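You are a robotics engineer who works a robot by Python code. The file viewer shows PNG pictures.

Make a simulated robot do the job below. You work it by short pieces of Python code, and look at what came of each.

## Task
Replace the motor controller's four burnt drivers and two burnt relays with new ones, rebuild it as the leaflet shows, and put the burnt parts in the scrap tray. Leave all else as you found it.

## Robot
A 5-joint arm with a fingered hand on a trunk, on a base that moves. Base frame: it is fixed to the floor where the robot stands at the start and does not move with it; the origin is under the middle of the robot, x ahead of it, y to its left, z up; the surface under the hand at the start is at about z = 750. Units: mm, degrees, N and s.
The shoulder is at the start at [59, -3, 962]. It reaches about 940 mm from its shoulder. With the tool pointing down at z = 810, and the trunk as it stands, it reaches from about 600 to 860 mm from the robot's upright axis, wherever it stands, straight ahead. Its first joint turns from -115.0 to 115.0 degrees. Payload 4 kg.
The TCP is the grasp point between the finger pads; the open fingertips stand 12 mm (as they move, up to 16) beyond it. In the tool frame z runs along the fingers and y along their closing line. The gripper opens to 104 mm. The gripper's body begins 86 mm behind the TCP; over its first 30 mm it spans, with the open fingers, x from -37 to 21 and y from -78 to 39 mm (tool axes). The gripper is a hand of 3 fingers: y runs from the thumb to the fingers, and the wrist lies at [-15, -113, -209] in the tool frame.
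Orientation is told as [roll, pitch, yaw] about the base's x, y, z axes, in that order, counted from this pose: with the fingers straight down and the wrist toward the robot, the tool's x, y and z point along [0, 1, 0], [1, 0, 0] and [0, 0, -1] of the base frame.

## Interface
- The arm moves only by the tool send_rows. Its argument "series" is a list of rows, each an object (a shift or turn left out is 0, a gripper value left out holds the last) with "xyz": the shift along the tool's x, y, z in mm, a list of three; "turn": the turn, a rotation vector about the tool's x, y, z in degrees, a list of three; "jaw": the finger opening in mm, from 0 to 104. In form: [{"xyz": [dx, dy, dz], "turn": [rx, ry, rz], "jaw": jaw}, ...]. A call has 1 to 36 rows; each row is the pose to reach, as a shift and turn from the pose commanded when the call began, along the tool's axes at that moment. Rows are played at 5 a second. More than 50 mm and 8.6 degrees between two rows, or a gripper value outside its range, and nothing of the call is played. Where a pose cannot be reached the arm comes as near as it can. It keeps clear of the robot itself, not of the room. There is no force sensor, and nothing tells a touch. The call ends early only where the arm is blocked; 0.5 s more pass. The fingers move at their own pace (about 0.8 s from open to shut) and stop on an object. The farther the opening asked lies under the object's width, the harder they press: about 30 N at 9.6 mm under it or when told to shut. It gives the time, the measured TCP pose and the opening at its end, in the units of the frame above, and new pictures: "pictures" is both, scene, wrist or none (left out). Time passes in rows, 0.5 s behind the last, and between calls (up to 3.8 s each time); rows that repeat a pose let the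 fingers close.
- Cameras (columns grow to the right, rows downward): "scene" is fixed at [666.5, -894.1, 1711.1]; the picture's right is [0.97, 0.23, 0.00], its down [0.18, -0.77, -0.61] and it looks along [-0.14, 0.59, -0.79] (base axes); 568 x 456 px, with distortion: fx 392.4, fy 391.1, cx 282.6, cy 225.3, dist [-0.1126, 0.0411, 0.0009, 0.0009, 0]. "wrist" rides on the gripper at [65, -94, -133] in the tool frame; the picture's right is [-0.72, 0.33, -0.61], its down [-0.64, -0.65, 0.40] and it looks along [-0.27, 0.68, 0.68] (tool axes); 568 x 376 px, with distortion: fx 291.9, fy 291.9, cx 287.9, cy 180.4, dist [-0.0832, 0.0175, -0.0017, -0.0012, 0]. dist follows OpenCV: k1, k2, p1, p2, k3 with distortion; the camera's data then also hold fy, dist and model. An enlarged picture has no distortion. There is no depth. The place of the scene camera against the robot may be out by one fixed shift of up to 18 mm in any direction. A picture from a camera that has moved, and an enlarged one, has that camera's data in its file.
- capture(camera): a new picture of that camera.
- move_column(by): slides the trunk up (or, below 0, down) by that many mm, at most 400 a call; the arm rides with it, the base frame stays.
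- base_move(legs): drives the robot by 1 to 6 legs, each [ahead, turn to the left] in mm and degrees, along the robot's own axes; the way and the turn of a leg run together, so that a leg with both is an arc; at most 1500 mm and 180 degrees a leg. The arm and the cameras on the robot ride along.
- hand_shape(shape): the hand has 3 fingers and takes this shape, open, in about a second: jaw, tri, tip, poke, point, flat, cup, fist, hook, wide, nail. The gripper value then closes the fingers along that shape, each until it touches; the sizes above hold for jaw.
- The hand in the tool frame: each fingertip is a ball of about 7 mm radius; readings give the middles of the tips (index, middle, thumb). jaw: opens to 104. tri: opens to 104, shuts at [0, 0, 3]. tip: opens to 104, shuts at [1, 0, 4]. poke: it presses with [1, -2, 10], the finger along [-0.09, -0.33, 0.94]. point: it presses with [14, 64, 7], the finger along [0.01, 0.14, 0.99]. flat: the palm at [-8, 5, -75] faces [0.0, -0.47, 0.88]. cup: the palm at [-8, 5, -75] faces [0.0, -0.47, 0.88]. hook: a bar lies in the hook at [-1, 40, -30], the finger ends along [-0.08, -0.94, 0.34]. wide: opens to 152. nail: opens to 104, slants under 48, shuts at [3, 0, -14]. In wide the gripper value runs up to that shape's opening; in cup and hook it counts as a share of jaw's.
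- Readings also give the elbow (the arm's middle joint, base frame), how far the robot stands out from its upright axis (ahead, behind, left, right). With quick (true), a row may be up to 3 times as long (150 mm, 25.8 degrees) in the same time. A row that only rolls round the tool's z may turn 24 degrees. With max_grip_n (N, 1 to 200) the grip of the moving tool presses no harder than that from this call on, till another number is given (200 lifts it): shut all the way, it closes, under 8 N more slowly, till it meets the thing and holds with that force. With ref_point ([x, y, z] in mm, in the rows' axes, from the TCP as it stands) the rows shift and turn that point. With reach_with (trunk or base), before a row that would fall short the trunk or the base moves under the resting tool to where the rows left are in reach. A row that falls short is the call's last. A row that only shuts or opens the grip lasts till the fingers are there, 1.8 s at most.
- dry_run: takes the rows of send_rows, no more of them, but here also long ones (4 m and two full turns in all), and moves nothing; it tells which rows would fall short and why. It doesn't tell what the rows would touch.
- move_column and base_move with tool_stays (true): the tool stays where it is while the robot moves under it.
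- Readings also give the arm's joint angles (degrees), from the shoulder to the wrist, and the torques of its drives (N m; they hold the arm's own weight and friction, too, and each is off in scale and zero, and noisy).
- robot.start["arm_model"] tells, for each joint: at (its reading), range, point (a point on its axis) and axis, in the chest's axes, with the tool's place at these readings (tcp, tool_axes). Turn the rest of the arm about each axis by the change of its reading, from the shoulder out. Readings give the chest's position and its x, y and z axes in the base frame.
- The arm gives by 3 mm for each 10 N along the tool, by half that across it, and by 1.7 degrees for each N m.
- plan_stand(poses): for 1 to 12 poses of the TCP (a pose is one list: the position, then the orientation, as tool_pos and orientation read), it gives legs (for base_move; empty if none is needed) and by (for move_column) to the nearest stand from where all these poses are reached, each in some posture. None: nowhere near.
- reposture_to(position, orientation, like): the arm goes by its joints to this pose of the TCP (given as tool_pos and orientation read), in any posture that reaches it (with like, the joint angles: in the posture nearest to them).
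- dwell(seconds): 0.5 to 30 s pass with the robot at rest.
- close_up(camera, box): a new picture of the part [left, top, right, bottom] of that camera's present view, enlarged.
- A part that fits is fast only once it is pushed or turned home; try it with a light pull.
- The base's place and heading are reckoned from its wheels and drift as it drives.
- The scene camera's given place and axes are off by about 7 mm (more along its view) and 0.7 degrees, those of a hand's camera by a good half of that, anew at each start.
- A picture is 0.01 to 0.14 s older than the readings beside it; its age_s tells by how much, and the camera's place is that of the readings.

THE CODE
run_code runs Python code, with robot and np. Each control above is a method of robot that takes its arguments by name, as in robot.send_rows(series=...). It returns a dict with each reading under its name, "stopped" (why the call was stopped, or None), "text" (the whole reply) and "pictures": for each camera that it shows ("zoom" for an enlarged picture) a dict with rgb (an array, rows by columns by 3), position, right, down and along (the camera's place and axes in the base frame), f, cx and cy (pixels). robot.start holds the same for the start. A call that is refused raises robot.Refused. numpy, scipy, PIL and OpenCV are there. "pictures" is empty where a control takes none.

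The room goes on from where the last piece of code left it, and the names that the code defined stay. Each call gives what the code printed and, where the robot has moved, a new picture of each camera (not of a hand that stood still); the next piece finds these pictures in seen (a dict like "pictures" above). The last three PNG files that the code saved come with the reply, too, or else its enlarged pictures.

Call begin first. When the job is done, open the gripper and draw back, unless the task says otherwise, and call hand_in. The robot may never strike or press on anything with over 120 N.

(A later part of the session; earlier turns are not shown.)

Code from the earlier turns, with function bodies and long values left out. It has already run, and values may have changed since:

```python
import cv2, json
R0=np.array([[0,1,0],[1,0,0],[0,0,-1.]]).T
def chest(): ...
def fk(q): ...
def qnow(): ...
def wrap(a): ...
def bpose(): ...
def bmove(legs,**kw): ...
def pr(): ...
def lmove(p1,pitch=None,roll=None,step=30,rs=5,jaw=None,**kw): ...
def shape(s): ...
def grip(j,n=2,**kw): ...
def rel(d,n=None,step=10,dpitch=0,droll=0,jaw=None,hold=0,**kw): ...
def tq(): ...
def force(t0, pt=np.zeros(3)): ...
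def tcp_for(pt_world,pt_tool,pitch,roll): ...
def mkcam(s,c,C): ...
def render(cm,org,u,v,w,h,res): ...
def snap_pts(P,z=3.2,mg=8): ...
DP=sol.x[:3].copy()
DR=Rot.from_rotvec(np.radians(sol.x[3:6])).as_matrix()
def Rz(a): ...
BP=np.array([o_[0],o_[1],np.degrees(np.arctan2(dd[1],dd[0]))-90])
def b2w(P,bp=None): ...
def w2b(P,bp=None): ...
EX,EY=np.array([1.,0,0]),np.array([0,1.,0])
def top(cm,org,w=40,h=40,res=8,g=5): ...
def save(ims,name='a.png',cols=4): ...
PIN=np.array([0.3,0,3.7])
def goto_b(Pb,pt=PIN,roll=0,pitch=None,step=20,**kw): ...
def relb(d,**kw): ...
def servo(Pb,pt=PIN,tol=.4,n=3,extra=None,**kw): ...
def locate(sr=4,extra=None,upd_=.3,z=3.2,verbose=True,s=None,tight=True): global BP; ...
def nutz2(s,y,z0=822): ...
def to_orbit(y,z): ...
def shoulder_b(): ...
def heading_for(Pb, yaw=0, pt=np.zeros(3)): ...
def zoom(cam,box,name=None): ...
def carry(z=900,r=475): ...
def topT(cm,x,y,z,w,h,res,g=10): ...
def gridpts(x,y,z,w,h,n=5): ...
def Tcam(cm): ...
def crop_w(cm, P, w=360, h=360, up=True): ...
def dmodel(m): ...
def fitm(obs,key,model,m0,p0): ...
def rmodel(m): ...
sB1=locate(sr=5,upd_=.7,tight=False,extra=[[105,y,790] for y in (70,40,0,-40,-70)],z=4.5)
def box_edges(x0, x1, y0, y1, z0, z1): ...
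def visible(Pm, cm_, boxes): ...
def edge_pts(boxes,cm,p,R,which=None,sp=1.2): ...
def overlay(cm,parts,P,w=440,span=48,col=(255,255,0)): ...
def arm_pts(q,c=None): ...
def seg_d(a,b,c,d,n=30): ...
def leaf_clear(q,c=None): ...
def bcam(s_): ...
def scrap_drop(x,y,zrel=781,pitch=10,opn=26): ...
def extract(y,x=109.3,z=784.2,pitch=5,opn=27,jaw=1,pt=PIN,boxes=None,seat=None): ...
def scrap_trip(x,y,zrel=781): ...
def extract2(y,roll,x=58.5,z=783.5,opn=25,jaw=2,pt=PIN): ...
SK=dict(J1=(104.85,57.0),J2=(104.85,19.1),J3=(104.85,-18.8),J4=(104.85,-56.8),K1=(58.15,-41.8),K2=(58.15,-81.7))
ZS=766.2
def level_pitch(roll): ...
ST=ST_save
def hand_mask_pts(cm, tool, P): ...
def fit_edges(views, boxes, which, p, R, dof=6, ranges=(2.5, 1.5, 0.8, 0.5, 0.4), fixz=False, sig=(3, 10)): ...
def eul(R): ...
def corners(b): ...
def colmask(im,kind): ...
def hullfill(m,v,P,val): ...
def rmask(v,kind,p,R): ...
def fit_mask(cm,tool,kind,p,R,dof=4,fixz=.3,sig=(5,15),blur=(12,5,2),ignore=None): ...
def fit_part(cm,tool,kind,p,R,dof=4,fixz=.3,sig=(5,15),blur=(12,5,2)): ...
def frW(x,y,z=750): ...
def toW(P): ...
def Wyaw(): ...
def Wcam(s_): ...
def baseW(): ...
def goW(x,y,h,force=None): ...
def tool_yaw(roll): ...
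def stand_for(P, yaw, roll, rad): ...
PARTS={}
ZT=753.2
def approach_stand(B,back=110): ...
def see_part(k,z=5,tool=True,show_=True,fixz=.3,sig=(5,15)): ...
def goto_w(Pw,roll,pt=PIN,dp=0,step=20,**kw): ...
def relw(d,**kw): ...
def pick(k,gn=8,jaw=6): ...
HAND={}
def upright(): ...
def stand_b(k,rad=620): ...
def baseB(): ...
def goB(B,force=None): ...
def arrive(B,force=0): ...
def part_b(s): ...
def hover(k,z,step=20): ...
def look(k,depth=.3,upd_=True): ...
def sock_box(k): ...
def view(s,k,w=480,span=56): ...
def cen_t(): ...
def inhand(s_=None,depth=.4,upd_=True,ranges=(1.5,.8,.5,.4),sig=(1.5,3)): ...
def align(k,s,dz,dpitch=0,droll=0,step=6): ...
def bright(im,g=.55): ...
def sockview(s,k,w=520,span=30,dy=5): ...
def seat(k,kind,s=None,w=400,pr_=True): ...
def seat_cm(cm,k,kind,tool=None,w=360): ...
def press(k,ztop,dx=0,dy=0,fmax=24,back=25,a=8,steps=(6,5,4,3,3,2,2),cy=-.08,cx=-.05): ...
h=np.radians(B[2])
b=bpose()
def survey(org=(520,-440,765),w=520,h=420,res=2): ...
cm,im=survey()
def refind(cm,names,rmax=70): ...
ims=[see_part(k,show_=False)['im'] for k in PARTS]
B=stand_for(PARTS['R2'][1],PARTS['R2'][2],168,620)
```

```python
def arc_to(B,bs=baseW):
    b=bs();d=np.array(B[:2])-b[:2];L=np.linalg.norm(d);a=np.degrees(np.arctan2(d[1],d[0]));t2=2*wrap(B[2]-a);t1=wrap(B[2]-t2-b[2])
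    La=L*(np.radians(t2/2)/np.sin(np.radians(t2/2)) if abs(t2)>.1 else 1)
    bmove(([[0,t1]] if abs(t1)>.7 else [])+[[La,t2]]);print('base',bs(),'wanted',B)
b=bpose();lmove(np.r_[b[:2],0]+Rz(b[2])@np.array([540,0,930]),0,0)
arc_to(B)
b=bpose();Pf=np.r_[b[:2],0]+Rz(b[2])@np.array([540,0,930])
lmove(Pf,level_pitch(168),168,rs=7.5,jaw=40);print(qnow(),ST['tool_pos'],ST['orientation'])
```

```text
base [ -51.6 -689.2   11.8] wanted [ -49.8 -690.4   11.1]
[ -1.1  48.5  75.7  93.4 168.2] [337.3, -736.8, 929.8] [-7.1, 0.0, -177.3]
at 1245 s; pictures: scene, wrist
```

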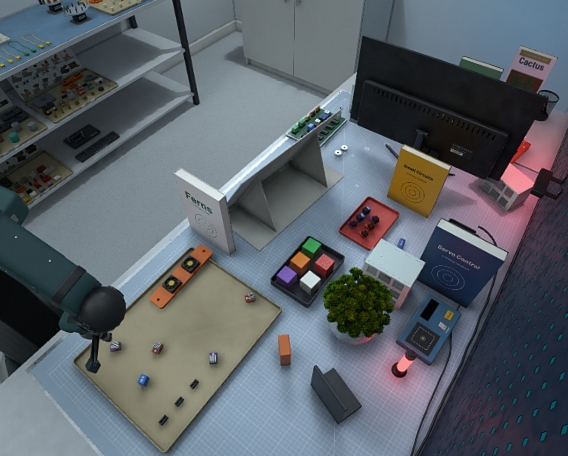

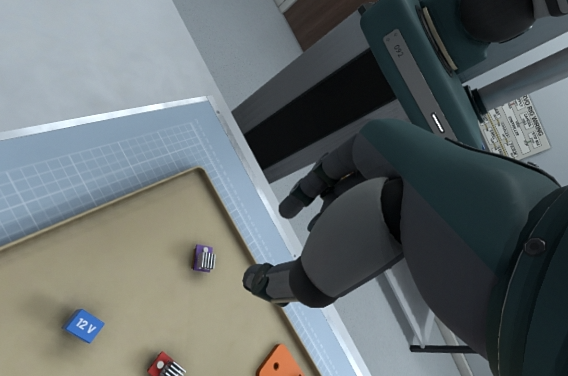

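```python
kd,p,a=PARTS['R2'];p=np.r_[p[:2],ZT]
goto_w(p+[0,0,17.5+90],168);goto_w(p+[0,0,17.5+45],168)
v=see_part('R2',fixz=.05,sig=(6,8));print('yaw off',wrap(eul(v['tool'][1]@R0.T)[2]-eul(v['R'])[2]),ST['gripper_width'],ST['orientation'])
```

```text
R2 [559.19, -580.09, 753.21] -160.06 (0.94, (204, 0.85), [0.36, -0.12, 0.05])
yaw off 0.4399999999999977 40.1 [-7.2, 0.0, -179.2]
at 1247 s; pictures: scene, wrist, t.png, a.png
```

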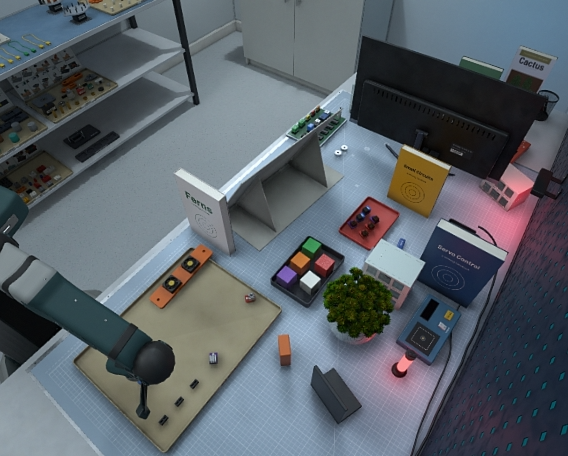

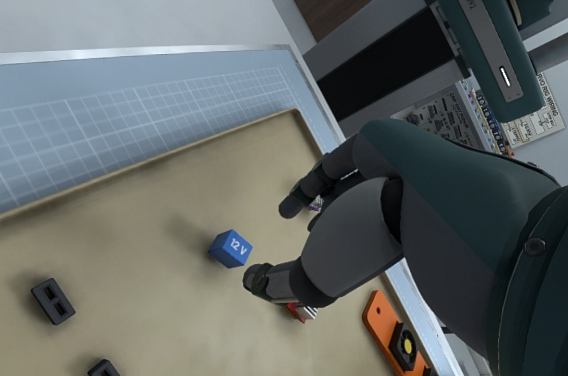

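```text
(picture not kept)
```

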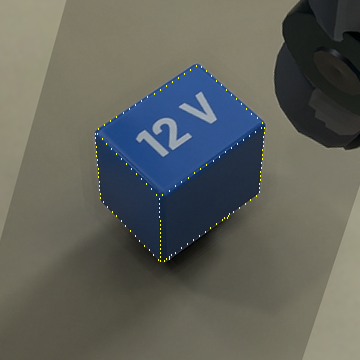

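```python
pick('R2');print(upright())
```

```text
R2 [559.2, -580.09, 753.21] -160.07 (0.93, (208, 0.86), [0.38, -0.12, 0.05])
  moved [  1.1  -1.4 -23.6] [ 0.1  0.5 -0.5]
R2 [560.36, -580.45, 753.21] -158.59 (0.94, (155, 0.94), [0.23, -0.11, 0.04])
  moved [  0.1  -0.  -21.2] [-0.3 -1.  -0. ]
R2 [560.54, -578.92, 753.22] -158.55 (0.76, (124, 0.82), [0.72, -0.12, 0.05])
  left [-0.9  0.   0. ] yaw off -1.1899999999999977
  w 14.8 [0.4, 12.2, 4.4] [0.2, -14.7, 2.4]
R2 [559.83, -579.31, 753.23] -157.59 (0.75, (99, 0.91), [0.39, -0.21, 0.01])
  in hand: shift [-0.98, 0.31, 1.0] turn [-0.5  0.7  1.3] (111, 0.9) w 14.8 cen [0.56, -0.79, 1.9] mid [0.3, -1.25, 3.4]
(np.float64(-1.100835558829604), np.float64(-10.935732128004199), np.float64(12.122092802327353), np.float64(8.330100809588512))
at 1254 s; pictures: scene, wrist, t.png, a.png
```

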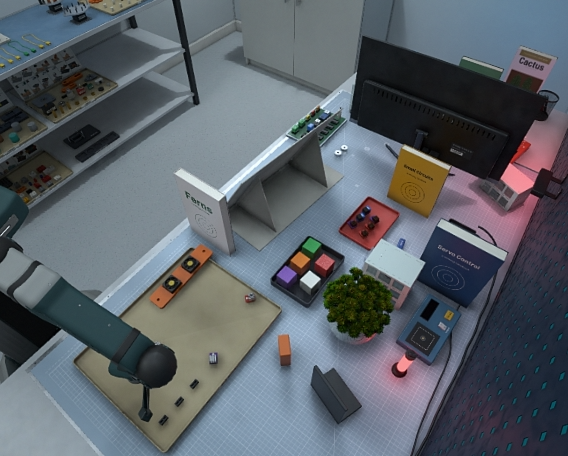

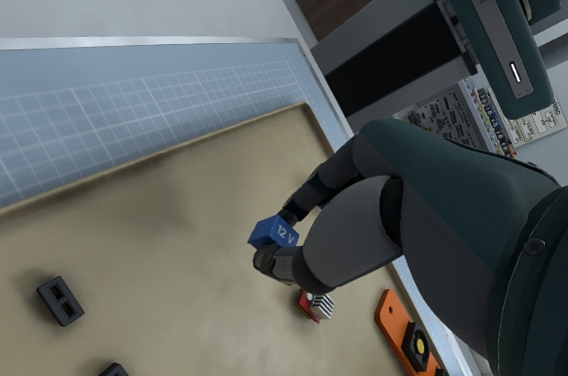

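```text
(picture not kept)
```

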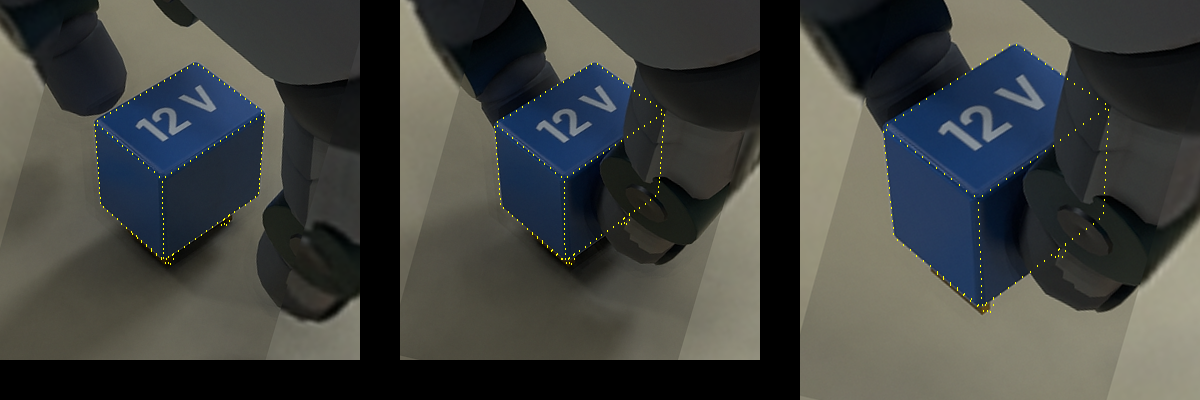

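```python
rel([0,0,60],step=15);b=bpose();Pf=np.r_[b[:2],0]+Rz(b[2])@np.array([540,0,930])
lmove(Pf,level_pitch(168),168,step=20);lmove(Pf,0,0,rs=7.5);im=inhand(depth=1);print(upright())
bmove([[-160,0]]);carry(930);print(stand_b('K2'),baseW());save([im])
```

```text
in hand: shift [0.02, 0.31, 0.64] turn [-1.8 -2.2 -1.1] (113, 0.88) w 14.4 cen [1.32, -1.47, 1.18] mid [0.85, -1.45, 3.55]
(np.float64(1.3467441723900764), np.float64(-8.594945055380174), np.float64(9.126040746675194), np.float64(10.665816460977307))
[-555.7    6.1   -9.1] [-209.1 -716.2   11.6]
at 1267 s; pictures: scene, wrist, t.png, a.png
```

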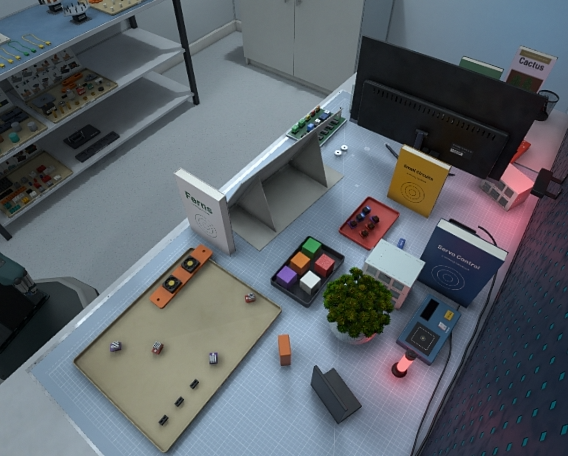

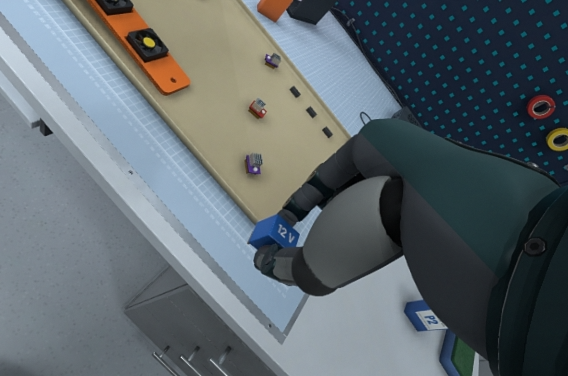

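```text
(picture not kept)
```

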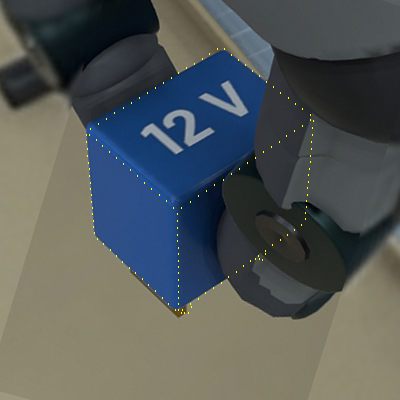

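```python
s=arrive(stand_b('K2'));im=inhand(depth=1);print(upright(),stand_b('K2'),baseB())
```

```text
base b [-541.8   16.    -8.6] wanted [-555.7    6.1   -9.1]
locate: too few 0
loc n=0/1 med 9.00 tool_b [-47.32, -56.73, 899.31] rpy [0.15, 12.34, -10.52] BP_T [329.7 505.2] 4.50
locate: too few 0
loc n=0/1 med 9.00 tool_b [-47.32, -56.73, 899.31] rpy [0.15, 12.34, -10.52] BP_T [329.7 505.2] 4.50
base b [-541.8   16.    -8.5]
  in hand: shift [-0.07, -0.0, 0.35] turn [0.1 1.  0.3] (109, 0.9) w 15.4 cen [1.28, -1.25, 0.82] mid [0.65, -1.3, 2.85]
(np.float64(0.3720630130428022), np.float64(-8.401212218534754), np.float64(9.267966360838487), np.float64(10.820861527923217)) [-555.5    7.5   -9.3] [-541.8   16.    -8.5]
at 1282 s; pictures: scene, wrist, t.png
```

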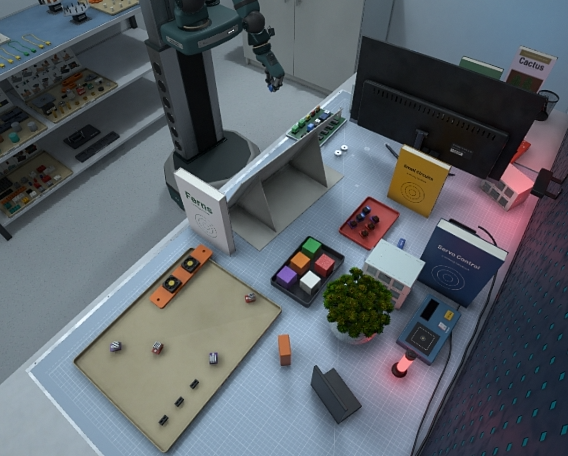

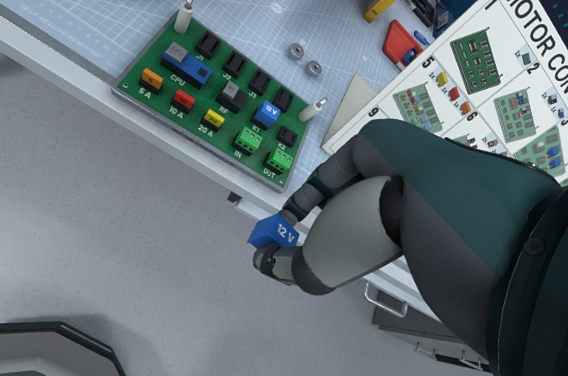

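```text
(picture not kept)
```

```python
def bcam(s_):
    cw=s_['c0']+s_['C0']@DP;Cw=s_['C0']@DR;return mkcam(s_,w2b(cw),Rz(BP[2]).T@Cw)
def green_rect(cm):
    org=np.array([70,0,764.3]);w,h,res=520,460,1.5;im=render(cm,org,-EY,EX,w,h,res).astype('f4')
    m=((im[...,1]-np.maximum(im[...,0],im[...,2]))/(im.sum(2)+10)>.05).astype('u1');m=cv2.morphologyEx(m,cv2.MORPH_CLOSE,np.ones((15,15),'u1'));n,lab,st,cen=cv2.connectedComponentsWithStats(m);i=1+st[1:,4].argmax()
    yy,xx=np.nonzero(lab==i);P=np.stack([org[0]+(h*res/2-yy)/res,org[1]-(xx-w*res/2)/res],1)
    return P,im.astype('u1')
s_=snap_pts(np.array([b2w([x,y,770]) for x in (0,120,220) for y in (-80,100)]),z=2.2);P,im=green_rect(bcam(s_));print(P.min(0),P.max(0),cv2.minAreaRect(P.astype('f4')))
P0,im0=green_rect(sB1['cb']);print(P0.min(0),P0.max(0),cv2.minAreaRect(P0.astype('f4')));save([im,im0])
```

```text
[  56.  -107.3] [192.  101.3] ((123.99998474121094, -3.0000152587890625), (135.99996948242188, 208.66664123535156), 0.0)
[  -5.3 -104. ] [134.7 105.3] ((64.6666488647461, 0.666656494140625), (139.99996948242188, 209.33331298828125), -0.0)
at 1282 s; pictures: t.png, a.png
```

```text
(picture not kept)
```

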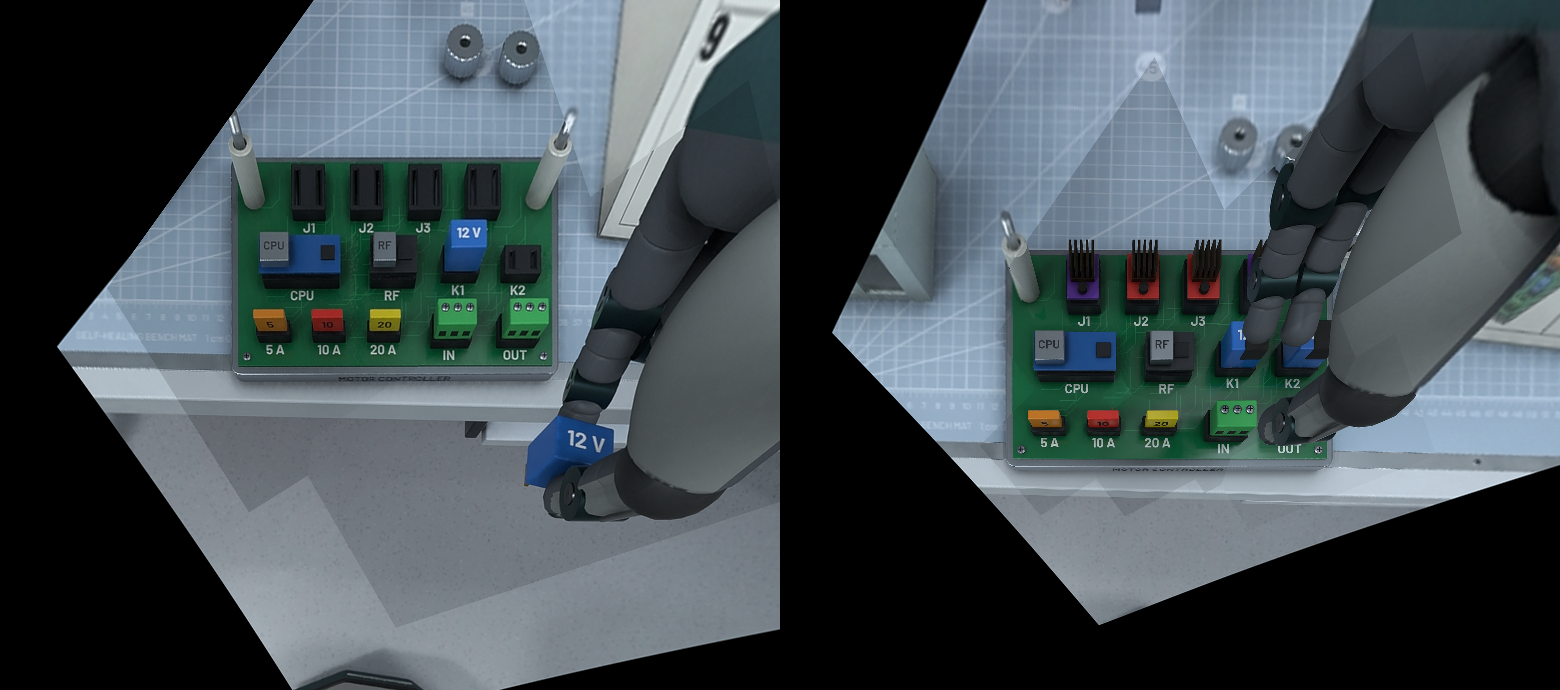

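```python
def coarse():
    global BP
    s_=snap_pts(np.array([b2w([60,0,770])]),z=2.2);P,im=green_rect(bcam(s_));c=np.array([P[:,0].min()+69.5,P[:,1].max()-104.7]);print('coarse',np.round(c-[64.3,0]),np.round(P.max(0)-P.min(0)))
    assert np.linalg.norm(c-[64.3,0])<130 and P.max(0)[0]-P.min(0)[0]>115
    BP[:2]=b2w([c[0]-64.3,c[1],0])[:2]
def arrive(B,force=0,drive=True):
    if drive: goB(B,force)
    b=bpose();lmove(np.r_[b[:2],0]+Rz(b[2])@np.array([500,0,900]),12,0)
    coarse();s=locate(sr=14,upd_=1,tight=False,verbose=False);s=locate(sr=6,upd_=1,tight=False);print('base b',baseB());return s
s=arrive(None,drive=False);print(stand_b('K2'))
```

```text
coarse [63. -3.] [136. 209.]
loc n=15/15 med 0.35 tool_b [-109.54, -54.7, 899.57] rpy [-0.02, 11.57, -10.77] BP_T [394.1 505.8] 4.66
base b [-606.    22.1   -8.7]
[-555.5    7.5   -9.3]
at 1282 s; pictures: scene, wrist, t.png
```

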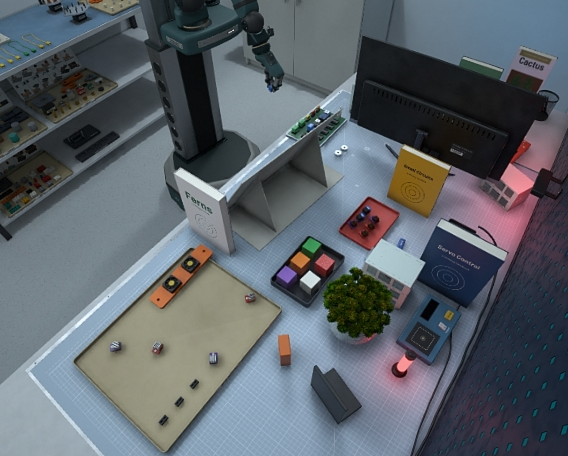

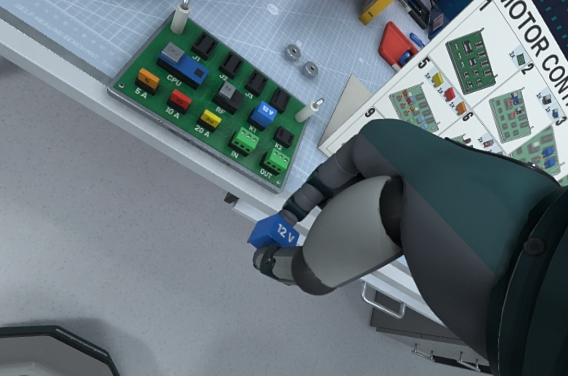

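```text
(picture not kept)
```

```python
arc_to(stand_b('K2'),baseB);s=locate(sr=8,upd_=1,tight=False)
hover('K2',835);s=locate(upd_=.7);hover('K2',792);s,im=look('K2',depth=1);save([im,view(s,'K2',w=400)])
```

```text
base [-558.5    6.1   -9.6] wanted [-555.5    7.5   -9.3]
loc n=15/15 med 0.27 tool_b [-59.79, -74.36, 900.19] rpy [0.0, 11.6, -11.37] BP_T [392.6 504.7] 4.53
loc n=17/17 med 0.54 tool_b [59.81, -84.06, 852.99] rpy [-5.1, 0.75, -2.5] BP_T [392.  504.8] 4.57
  in hand: shift [0.1, 0.4, 0.54] turn [-0.1 -1.   0.4] (116, 0.91) w 14.4 cen [1.64, -1.49, 0.26] mid [0.7, -0.85, 3.05]
  part-socket [-1.4, -1.15, 24.92] rpy [-0.1 -1.   0.4] n 14
at 1287 s; pictures: scene, wrist, t.png, a.png
```

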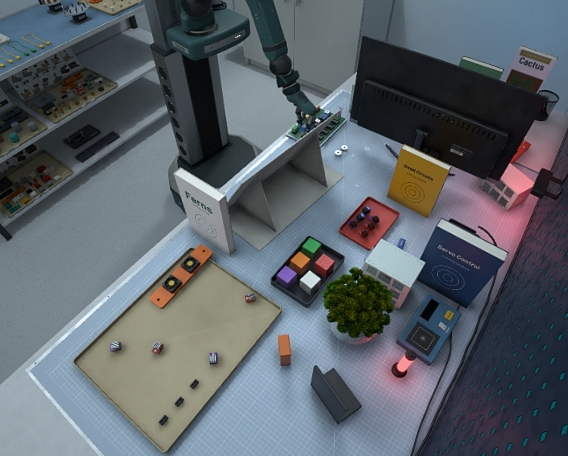

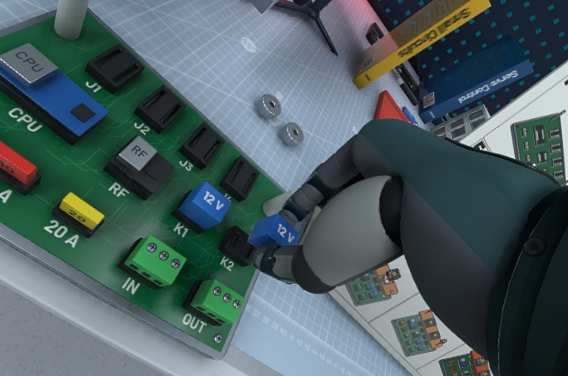

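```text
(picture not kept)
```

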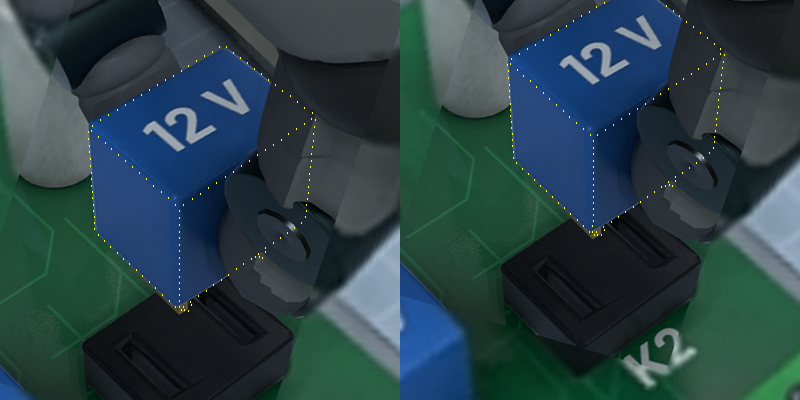

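```python
OFF=np.array([-.3,.3,0])
def align(k,s,dz,dpitch=0,droll=0,step=6,off=OFF):
    p,R=part_b(s);e=np.array([*SK[k],ZS+dz])+off-p
    if dpitch or droll:
        q=qnow();a,b=pr();P0,R0_=fk(q);pw=P0+R0_@HAND['p'];p1,_=tcp_for(pw+Rz(BP[2])@e,HAND['p'],a+dpitch,b+droll)
        return rel(p1-P0,dpitch=dpitch,droll=droll,step=step,hold=1)
    return relb(e,step=step,hold=1)
t0=tq();align('K2',s,11,dpitch=.7);print(force(t0,PIN));s,im=look('K2',depth=1)
align('K2',s,9);s,im=look('K2',depth=1);save([im]+sockview(s,'K2',w=400))
```

```text
[-0.2 -0.1  0.4]
  in hand: shift [-0.31, 0.21, 0.23] turn [ 0.1  0.5 -0.2] (115, 0.91) w 14.4 cen [1.78, -1.68, 0.02] mid [0.7, -0.85, 3.05]
  part-socket [-1.19, 0.66, 11.61] rpy [ 0.2 -0.2  0.1] n 13
  in hand: shift [-0.09, -0.08, 0.16] turn [-0.4  0.  -0.3] (113, 0.92) w 14.4 cen [1.8, -1.76, -0.14] mid [0.7, -0.85, 3.05]
  part-socket [0.35, 0.35, 10.01] rpy [-0.1 -0.3 -0.1] n 13
at 1289 s; pictures: scene, wrist, t.png, a.png
```

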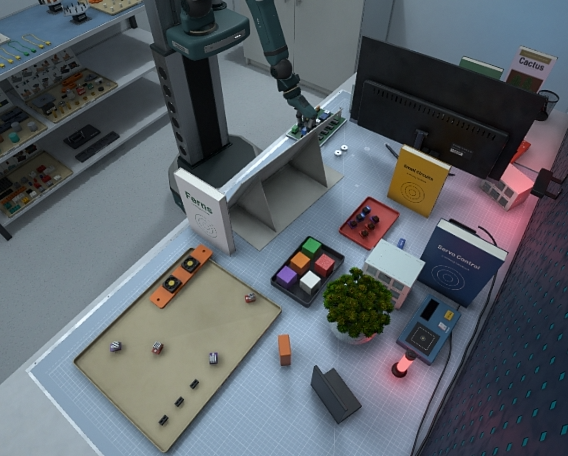

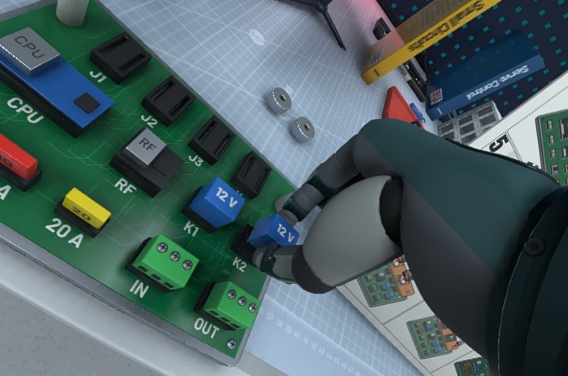

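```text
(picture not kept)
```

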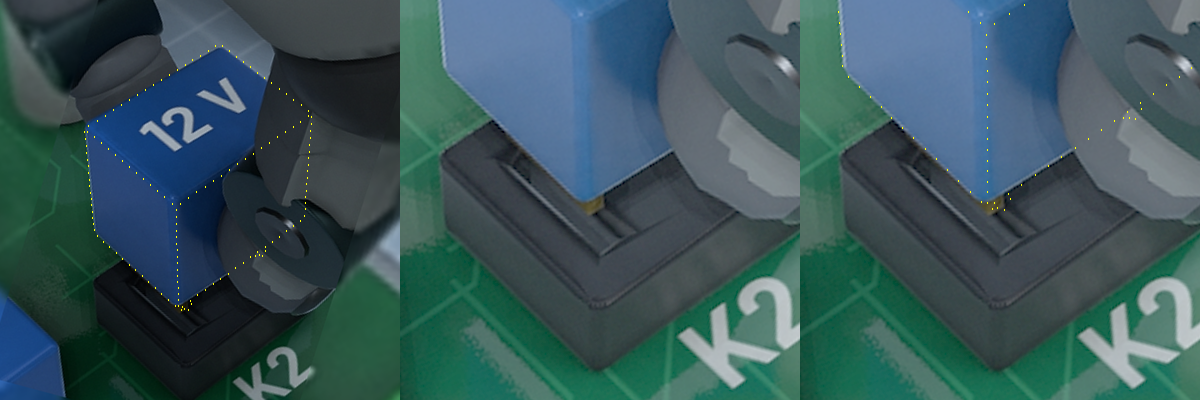

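```python
t0=tq();relb([-.5,0,-2],hold=1);print(force(t0,PIN))
for i in range(3):
    rel([0,0,-2]);F=force(t0,PIN);print(F,ST['tool_pos'][2])
    if F[2]<-7:break
s,im=look('K2',depth=1);save([im]+sockview(s,'K2',w=400))
```

```text
[-0.1  0.2 -2.6]
[ 1.2 -0.  -5.5] 790.4
[ 0.5  0.4 -6.5] 790.1
[ 0.1 -1.3 -7.5] 788.5
  in hand: shift [0.49, -0.2, 0.96] turn [ 0.7 -0.5  1.8] (109, 0.9) w 14.5 cen [1.33, -1.43, -1.06] mid [0.7, -0.85, 3.05]
  part-socket [-0.17, 0.14, 5.73] rpy [ 0.6 -0.6  1.6] n 12
at 1291 s; pictures: scene, wrist, t.png, a.png
```

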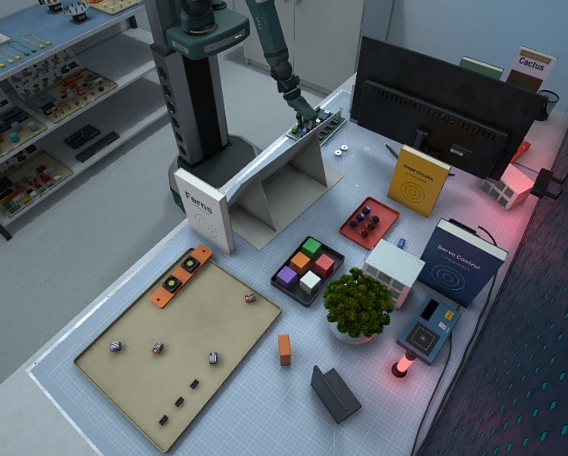

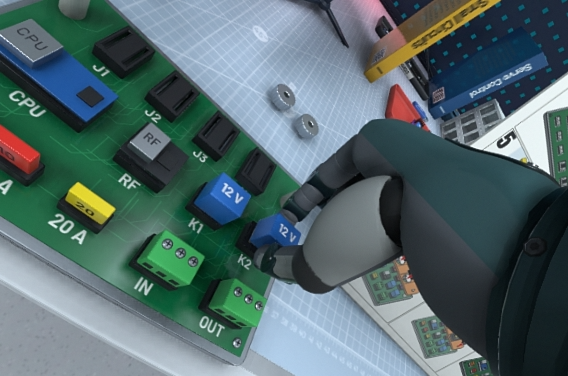

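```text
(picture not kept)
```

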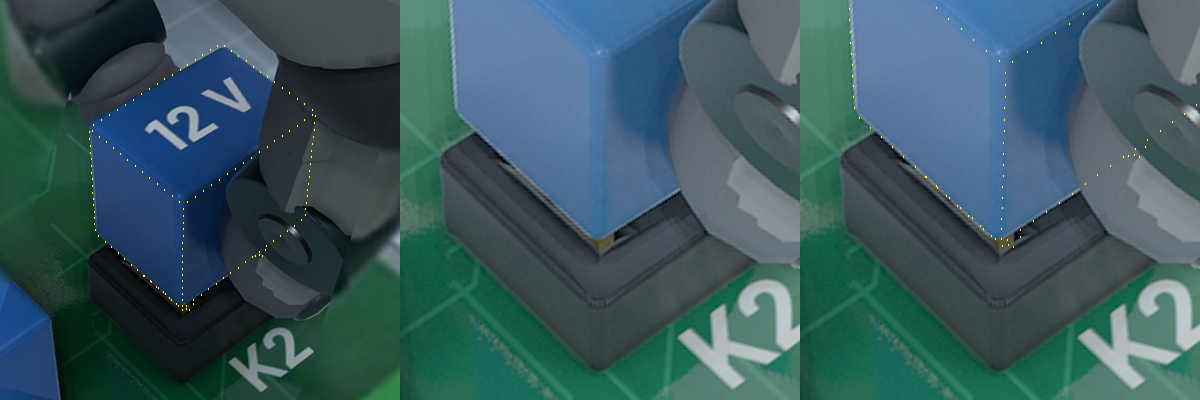

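```python
for i in range(5):
    rel([0,0,-2]);F=force(t0,PIN);print(F,ST['tool_pos'][2],ST['gripper_width'])
    if F[2]<-13:break
s,im=look('K2',depth=1);save([im]+sockview(s,'K2',w=400))
```

```text
[-1.1 -0.3 -7.7] 786.5 14.3
[ 0.6  0.5 -9.2] 785.0 14.3
[ 0.2 -0.7 -9.9] 784.1 14.3
[  0.6   0.8 -11.7] 783.3 14.2
[  0.6  -2.4 -13.2] 781.4 14.3
  in hand: shift [0.09, -0.08, 1.93] turn [-1.8 -1.  -0.5] (114, 0.89) w 14.3 cen [1.6, -1.73, -3.01] mid [1.0, -2.0, 2.9]
  part-socket [-0.02, 0.02, 1.19] rpy [-1.3 -1.8  1.1] n 11
at 1294 s; pictures: scene, wrist, t.png, a.png
```

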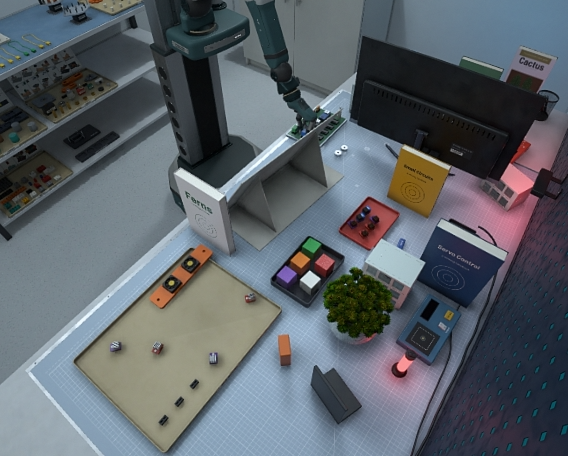

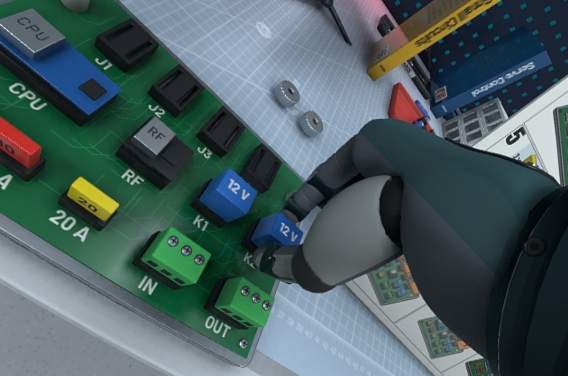

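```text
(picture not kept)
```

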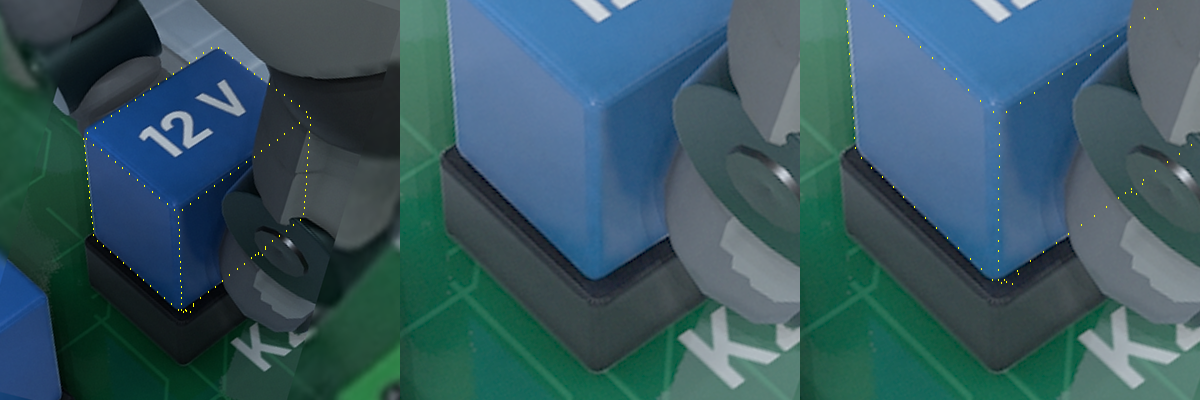

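```python
rel([0,0,4]);grip(28,3);rel([0,0,70],step=12);shape('point')
save([seat('K2','blue')],'b.png')
press('K2',ZS+26.4+.7,dy=-1,fmax=27)
s=locate();save([seat('K2','blue',s),seat('K1','blue',s)])
```

```text
K2 seat [-1.05, 0.4, 2.05] along view -> [-0.26, -0.3, 0.28] [-0.8  0.4 -1.6] (201, 0.96)
  press 6 [ 2.7  1.5 -7.3] ball [-2.3  0.2 -2.2] [13.7, 63.1, 0.3]
  press 11 [  3.5   1.6 -13.8] ball [-2.9  0.4 -3.8] [13.2, 63.0, 0.7]
  press 15 [  6.5   1.7 -20.7] ball [-2.1  0.5 -2.6] [13.2, 63.0, 0.7]
  press 18 [  6.2   1.8 -21.5] ball [-1.6  0.5 -2.7] [12.4, 64.0, -0.6]
  press 21 [  7.4   1.7 -26.5] ball [-1.5  0.2 -3.8] [13.5, 65.5, -0.3]
  press 23 [  6.8   2.1 -29.6] ball [-0.7  0.5 -4.2] [13.5, 65.5, -0.3]
loc n=15/15 med 0.44 tool_b [-6.78, -84.28, 832.79] rpy [0.13, 8.24, -11.36] BP_T [392.7 505.1] 4.63
K2 seat [-1.11, 0.41, 1.94] along view -> [-0.12, -0.2, 0.32] [-0.6  0.2 -1.5] (186, 0.94)
K1 seat [-1.55, 0.56, 3.45] along view -> [0.03, 0.09, 0.9] [-0.1 -1.5 -0. ] (198, 0.97)
at 1308 s; pictures: scene, wrist, b.png, t.png, a.png
```

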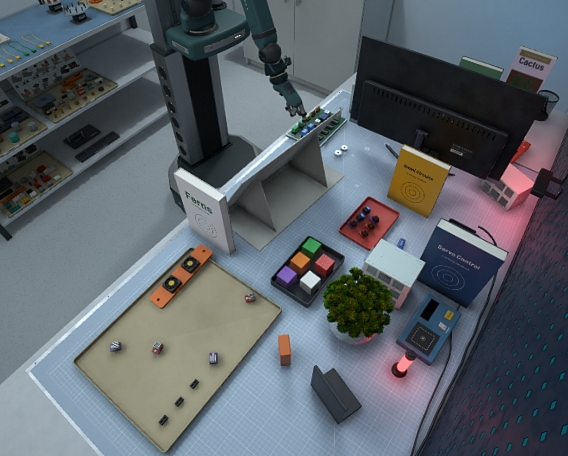

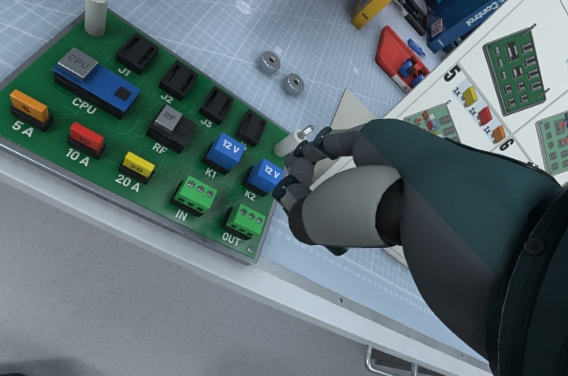

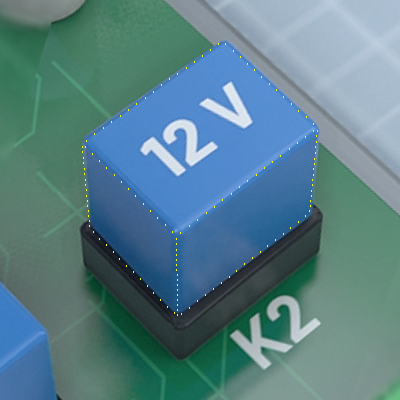

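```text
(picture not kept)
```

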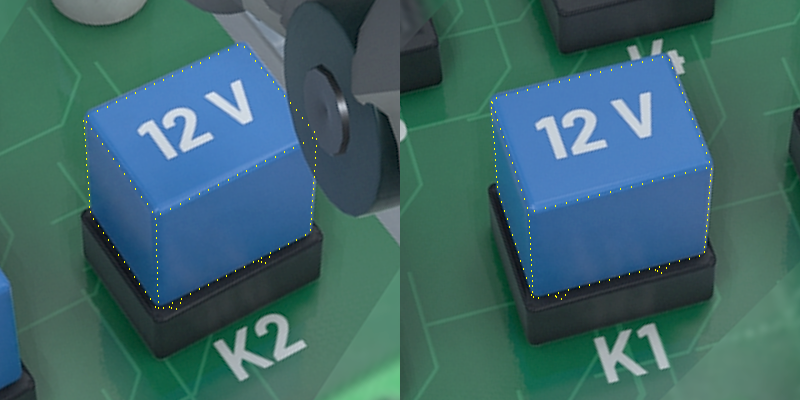

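```python
press('K1',ZS+26.4+.5,dx=2,dy=-1,fmax=30,steps=(6,6,5,4,3,2,2),cx=-.1)
s=locate();save([seat('K1','blue',s)])
```

```text
press 6 [ 1.   1.9 -5.4] ball [-0.9 -0.7 -1.9] [12.9, 62.7, 0.2]
  press 12 [  4.8   1.7 -15.8] ball [-1.2  1.6 -2.2] [13.8, 61.9, 1.1]
  press 17 [  5.9   2.  -20.8] ball [-0.  -0.6 -3.4] [13.1, 66.1, 0.4]
  press 21 [  3.    1.6 -21.3] ball [ 3.   0.2 -3.9] [13.6, 67.8, -1.6]
  press 24 [ -0.5   2.3 -23.2] ball [ 3.7 -0.1 -3.4] [13.6, 67.8, -1.6]
  press 26 [ -2.2   1.7 -25.3] ball [ 3.9  0.9 -2.9] [14.5, 67.0, -2.1]
  press 28 [ -3.1   1.3 -28. ] ball [ 2.8  0.5 -3.4] [14.1, 65.5, -0.9]
loc n=15/15 med 0.37 tool_b [-3.65, -49.57, 832.46] rpy [0.01, 7.82, -7.17] BP_T [393. 505.] 4.64
K1 seat [-1.63, 0.54, 3.93] along view -> [-0.12, -0.24, 1.57] [-0.9  5.5 -0.5] (182, 0.96)
at 1317 s; pictures: scene, wrist, t.png, a.png
```

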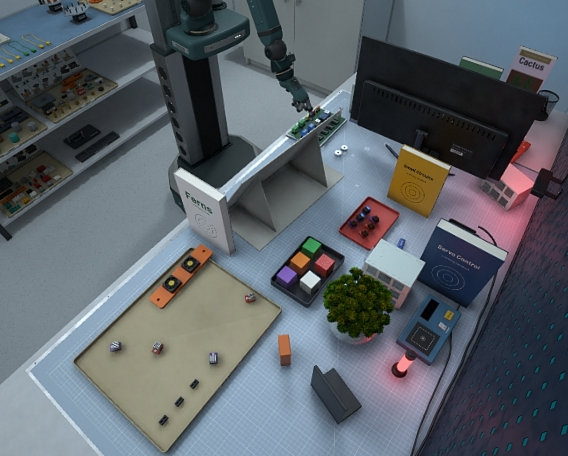

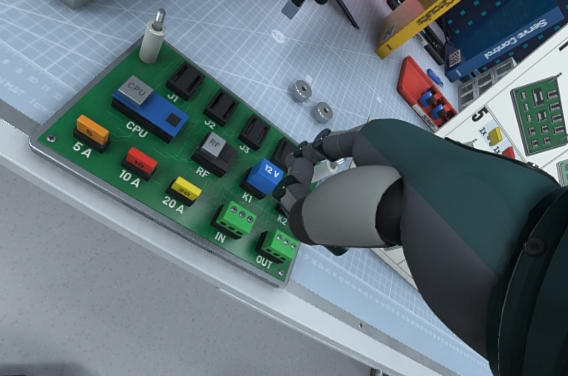

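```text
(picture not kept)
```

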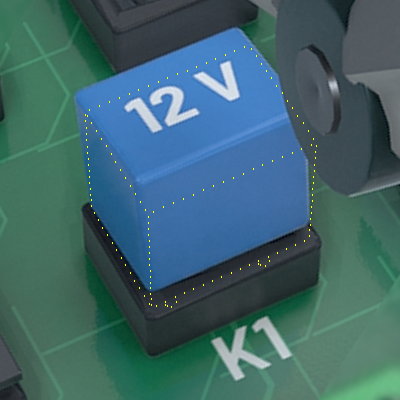

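```python
press('K1',ZS+26.4+1.5,dx=-1,dy=-1,fmax=26,steps=(6,5,4,3,3,2),cx=-.05)
s=locate();save([seat('K1','blue',s)])
```

```text
press 6 [-0.6  1.9 -3.5] ball [-0.1 -1.1 -3.2] [12.7, 63.8, 0.4]
  press 11 [  2.7   2.2 -13.2] ball [ 0.1 -1.6 -1.3] [12.7, 63.8, 0.4]
  press 15 [  1.2   2.7 -14.2] ball [-1.5 -1.6 -1.9] [13.2, 63.2, -0.7]
  press 18 [  3.5   2.6 -20.2] ball [-1.7 -1.1 -2. ] [13.9, 62.6, -0.6]
  press 21 [  5.4   3.  -25.7] ball [-1.8 -1.8 -2.3] [13.6, 64.1, -1.1]
  press 23 [  3.6   2.9 -25.6] ball [-0.3 -1.1 -3.8] [13.6, 64.2, 0.4]
loc n=15/15 med 0.43 tool_b [-8.0, -49.38, 833.88] rpy [-0.15, 7.87, -7.13] BP_T [392.8 505.3] 4.62
K1 seat [-1.65, 0.63, 3.13] along view -> [-0.09, -0.17, 0.73] [-1.  -0.6 -0.3] (192, 0.93)
at 1324 s; pictures: scene, wrist, t.png, a.png
```

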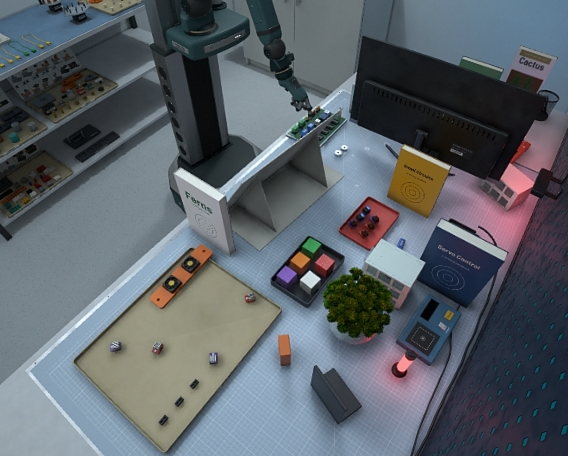

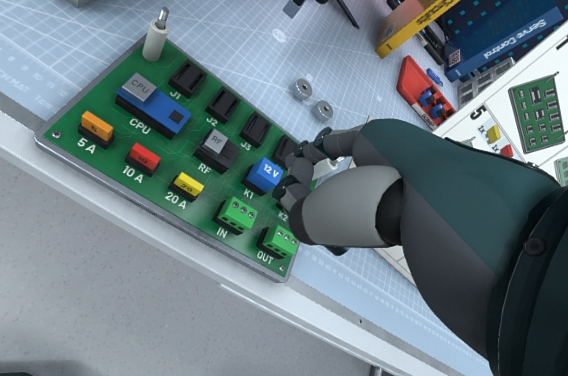

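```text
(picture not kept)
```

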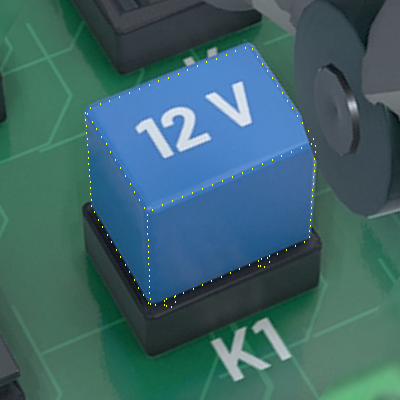

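```python
rel([0,0,30],step=15);shape('tip');grip(30,2)
P=np.array([*SK['K1'],ZS+17.5]);goto_b(P+[0,0,60],PIN,roll=-5);goto_b(P+[0,0,25],PIN,roll=-5);s=servo(P+[0,0,22]);goto_b(P+[0,0,2],PIN,roll=-5,step=8);s=servo(P)
t0=tq();grip(6,8,max_grip_n=10);print(force(t0,PIN),ST['gripper_width'])
s=locate(verbose=False);pt_,Rt=s['tool'];HAND.update(kind='blue',p=Rt.T@(np.array([*SK['K1'],ZS+1.5])-pt_),R=Rt.T.copy())
s,im=look('K1',depth=1);ims=[im]
for i in range(4):
    rel([0,0,1.5]);F=force(t0,PIN);print(F)
    if F[2]>5:break
s,im=look('K1',depth=1);ims.append(im);save(ims)
```

```text
servo 1 err [0.1, -0.15, -0.04] rpy [-2.99, -0.12, -1.33]
servo 2 err [0.82, 0.11, 0.57] rpy [-3.0, -0.2, -1.32]
[ 0.3  0.7 -0.3] 15.4
  in hand: shift [-0.57, 0.42, 0.77] turn [-1.6 -2.8  1.5] (111, 0.95) w 15.4 cen [0.6, -1.56, 1.32] mid [0.55, -0.8, 2.85]
  part-socket [-0.59, 0.42, 2.28] rpy [-1.6 -2.8  1.5] n 15
[-0.8  0.2  3.7]
[0.  0.2 5. ]
  in hand: shift [-0.34, 0.36, -0.19] turn [-0.1 -0.4 -0.8] (106, 0.97) w 15.3 cen [0.96, -2.02, 1.51] mid [0.65, -0.95, 3.25]
  part-socket [-0.92, 0.72, 2.94] rpy [-1.7 -3.1  0.7] n 15
at 1336 s; pictures: scene, wrist, t.png, a.png
```

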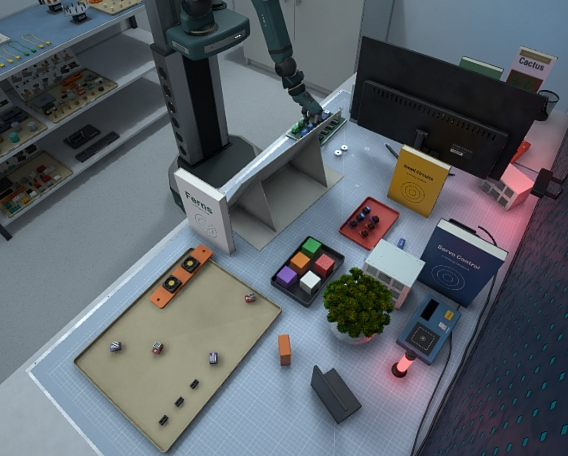

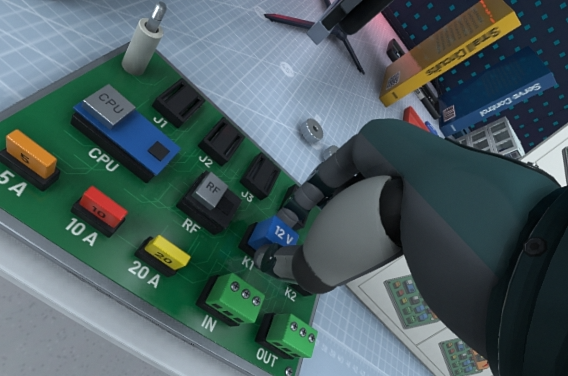

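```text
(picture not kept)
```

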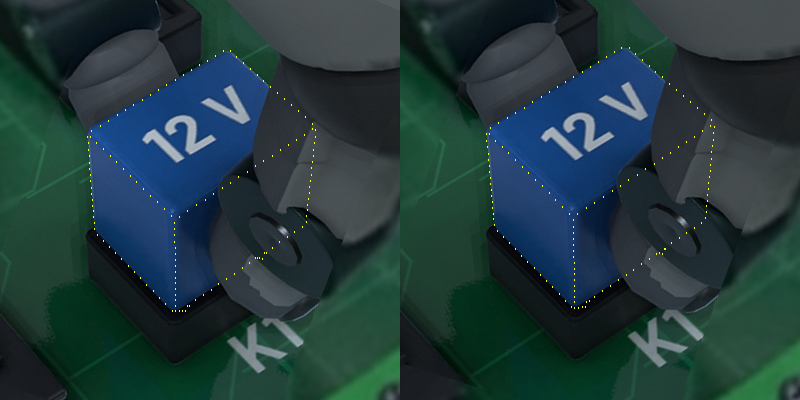

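```python
relb([.5,0,-3])
for i in range(7):
    rel([0,0,-2]);F=force(t0,PIN);print(F,ST['tool_pos'][2],ST['gripper_width'])
    if F[2]<-16:break
s,im=look('K1',depth=1)
rel([0,0,2*i]);print(force(t0,PIN));grip(30,3);rel([0,0,45],step=12);s=locate();save([im,seat('K1','blue',s),seat('K2','blue',s)])
```

```text
[ 2.9  0.2 -4.1] 786.1 15.6
[ 2.3  0.3 -6.6] 785.9 15.9
[ 3.   0.5 -9.3] 785.5 16.0
[  2.2   0.3 -10.4] 784.0 16.9
[  4.3   0.  -15.3] 783.5 17.2
[  4.8   0.4 -17.3] 784.0 17.2
  in hand: shift [1.98, -2.19, 0.65] turn [-4.  -3.9  3.1] (69, 0.97) w 17.2 cen [-0.06, -1.28, 0.93] mid [0.95, -0.9, 2.55]
  part-socket [2.33, -1.57, -0.6] rpy [-6.  -7.3  3.9] n 14
[-0.4  0.3  1.6]
loc n=16/16 med 0.50 tool_b [59.15, -41.2, 830.14] rpy [-2.96, -0.21, -1.31] BP_T [393.3 505.2] 4.61
K1 seat [-0.76, 0.37, 1.84] along view -> [-0.12, -0.15, 0.58] [-0.8  0.  -0. ] (163, 0.98)
K2 seat [-0.16, 0.21, 0.49] along view -> [0.01, 0.01, 0.16] [ 1.2 -0.4 -0.4] (30, 0.73)
at 1343 s; pictures: scene, wrist, t.png, a.png
```

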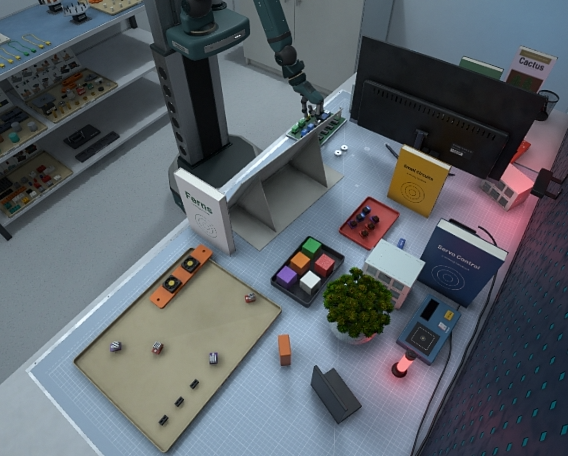

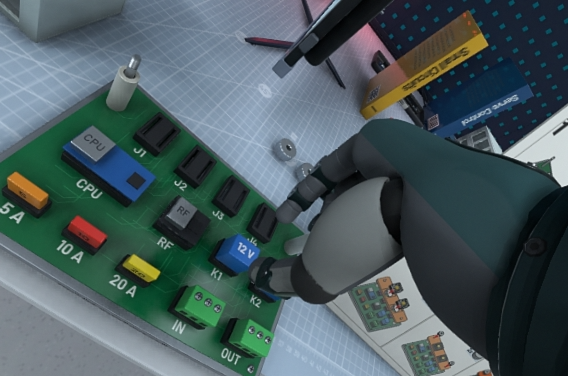

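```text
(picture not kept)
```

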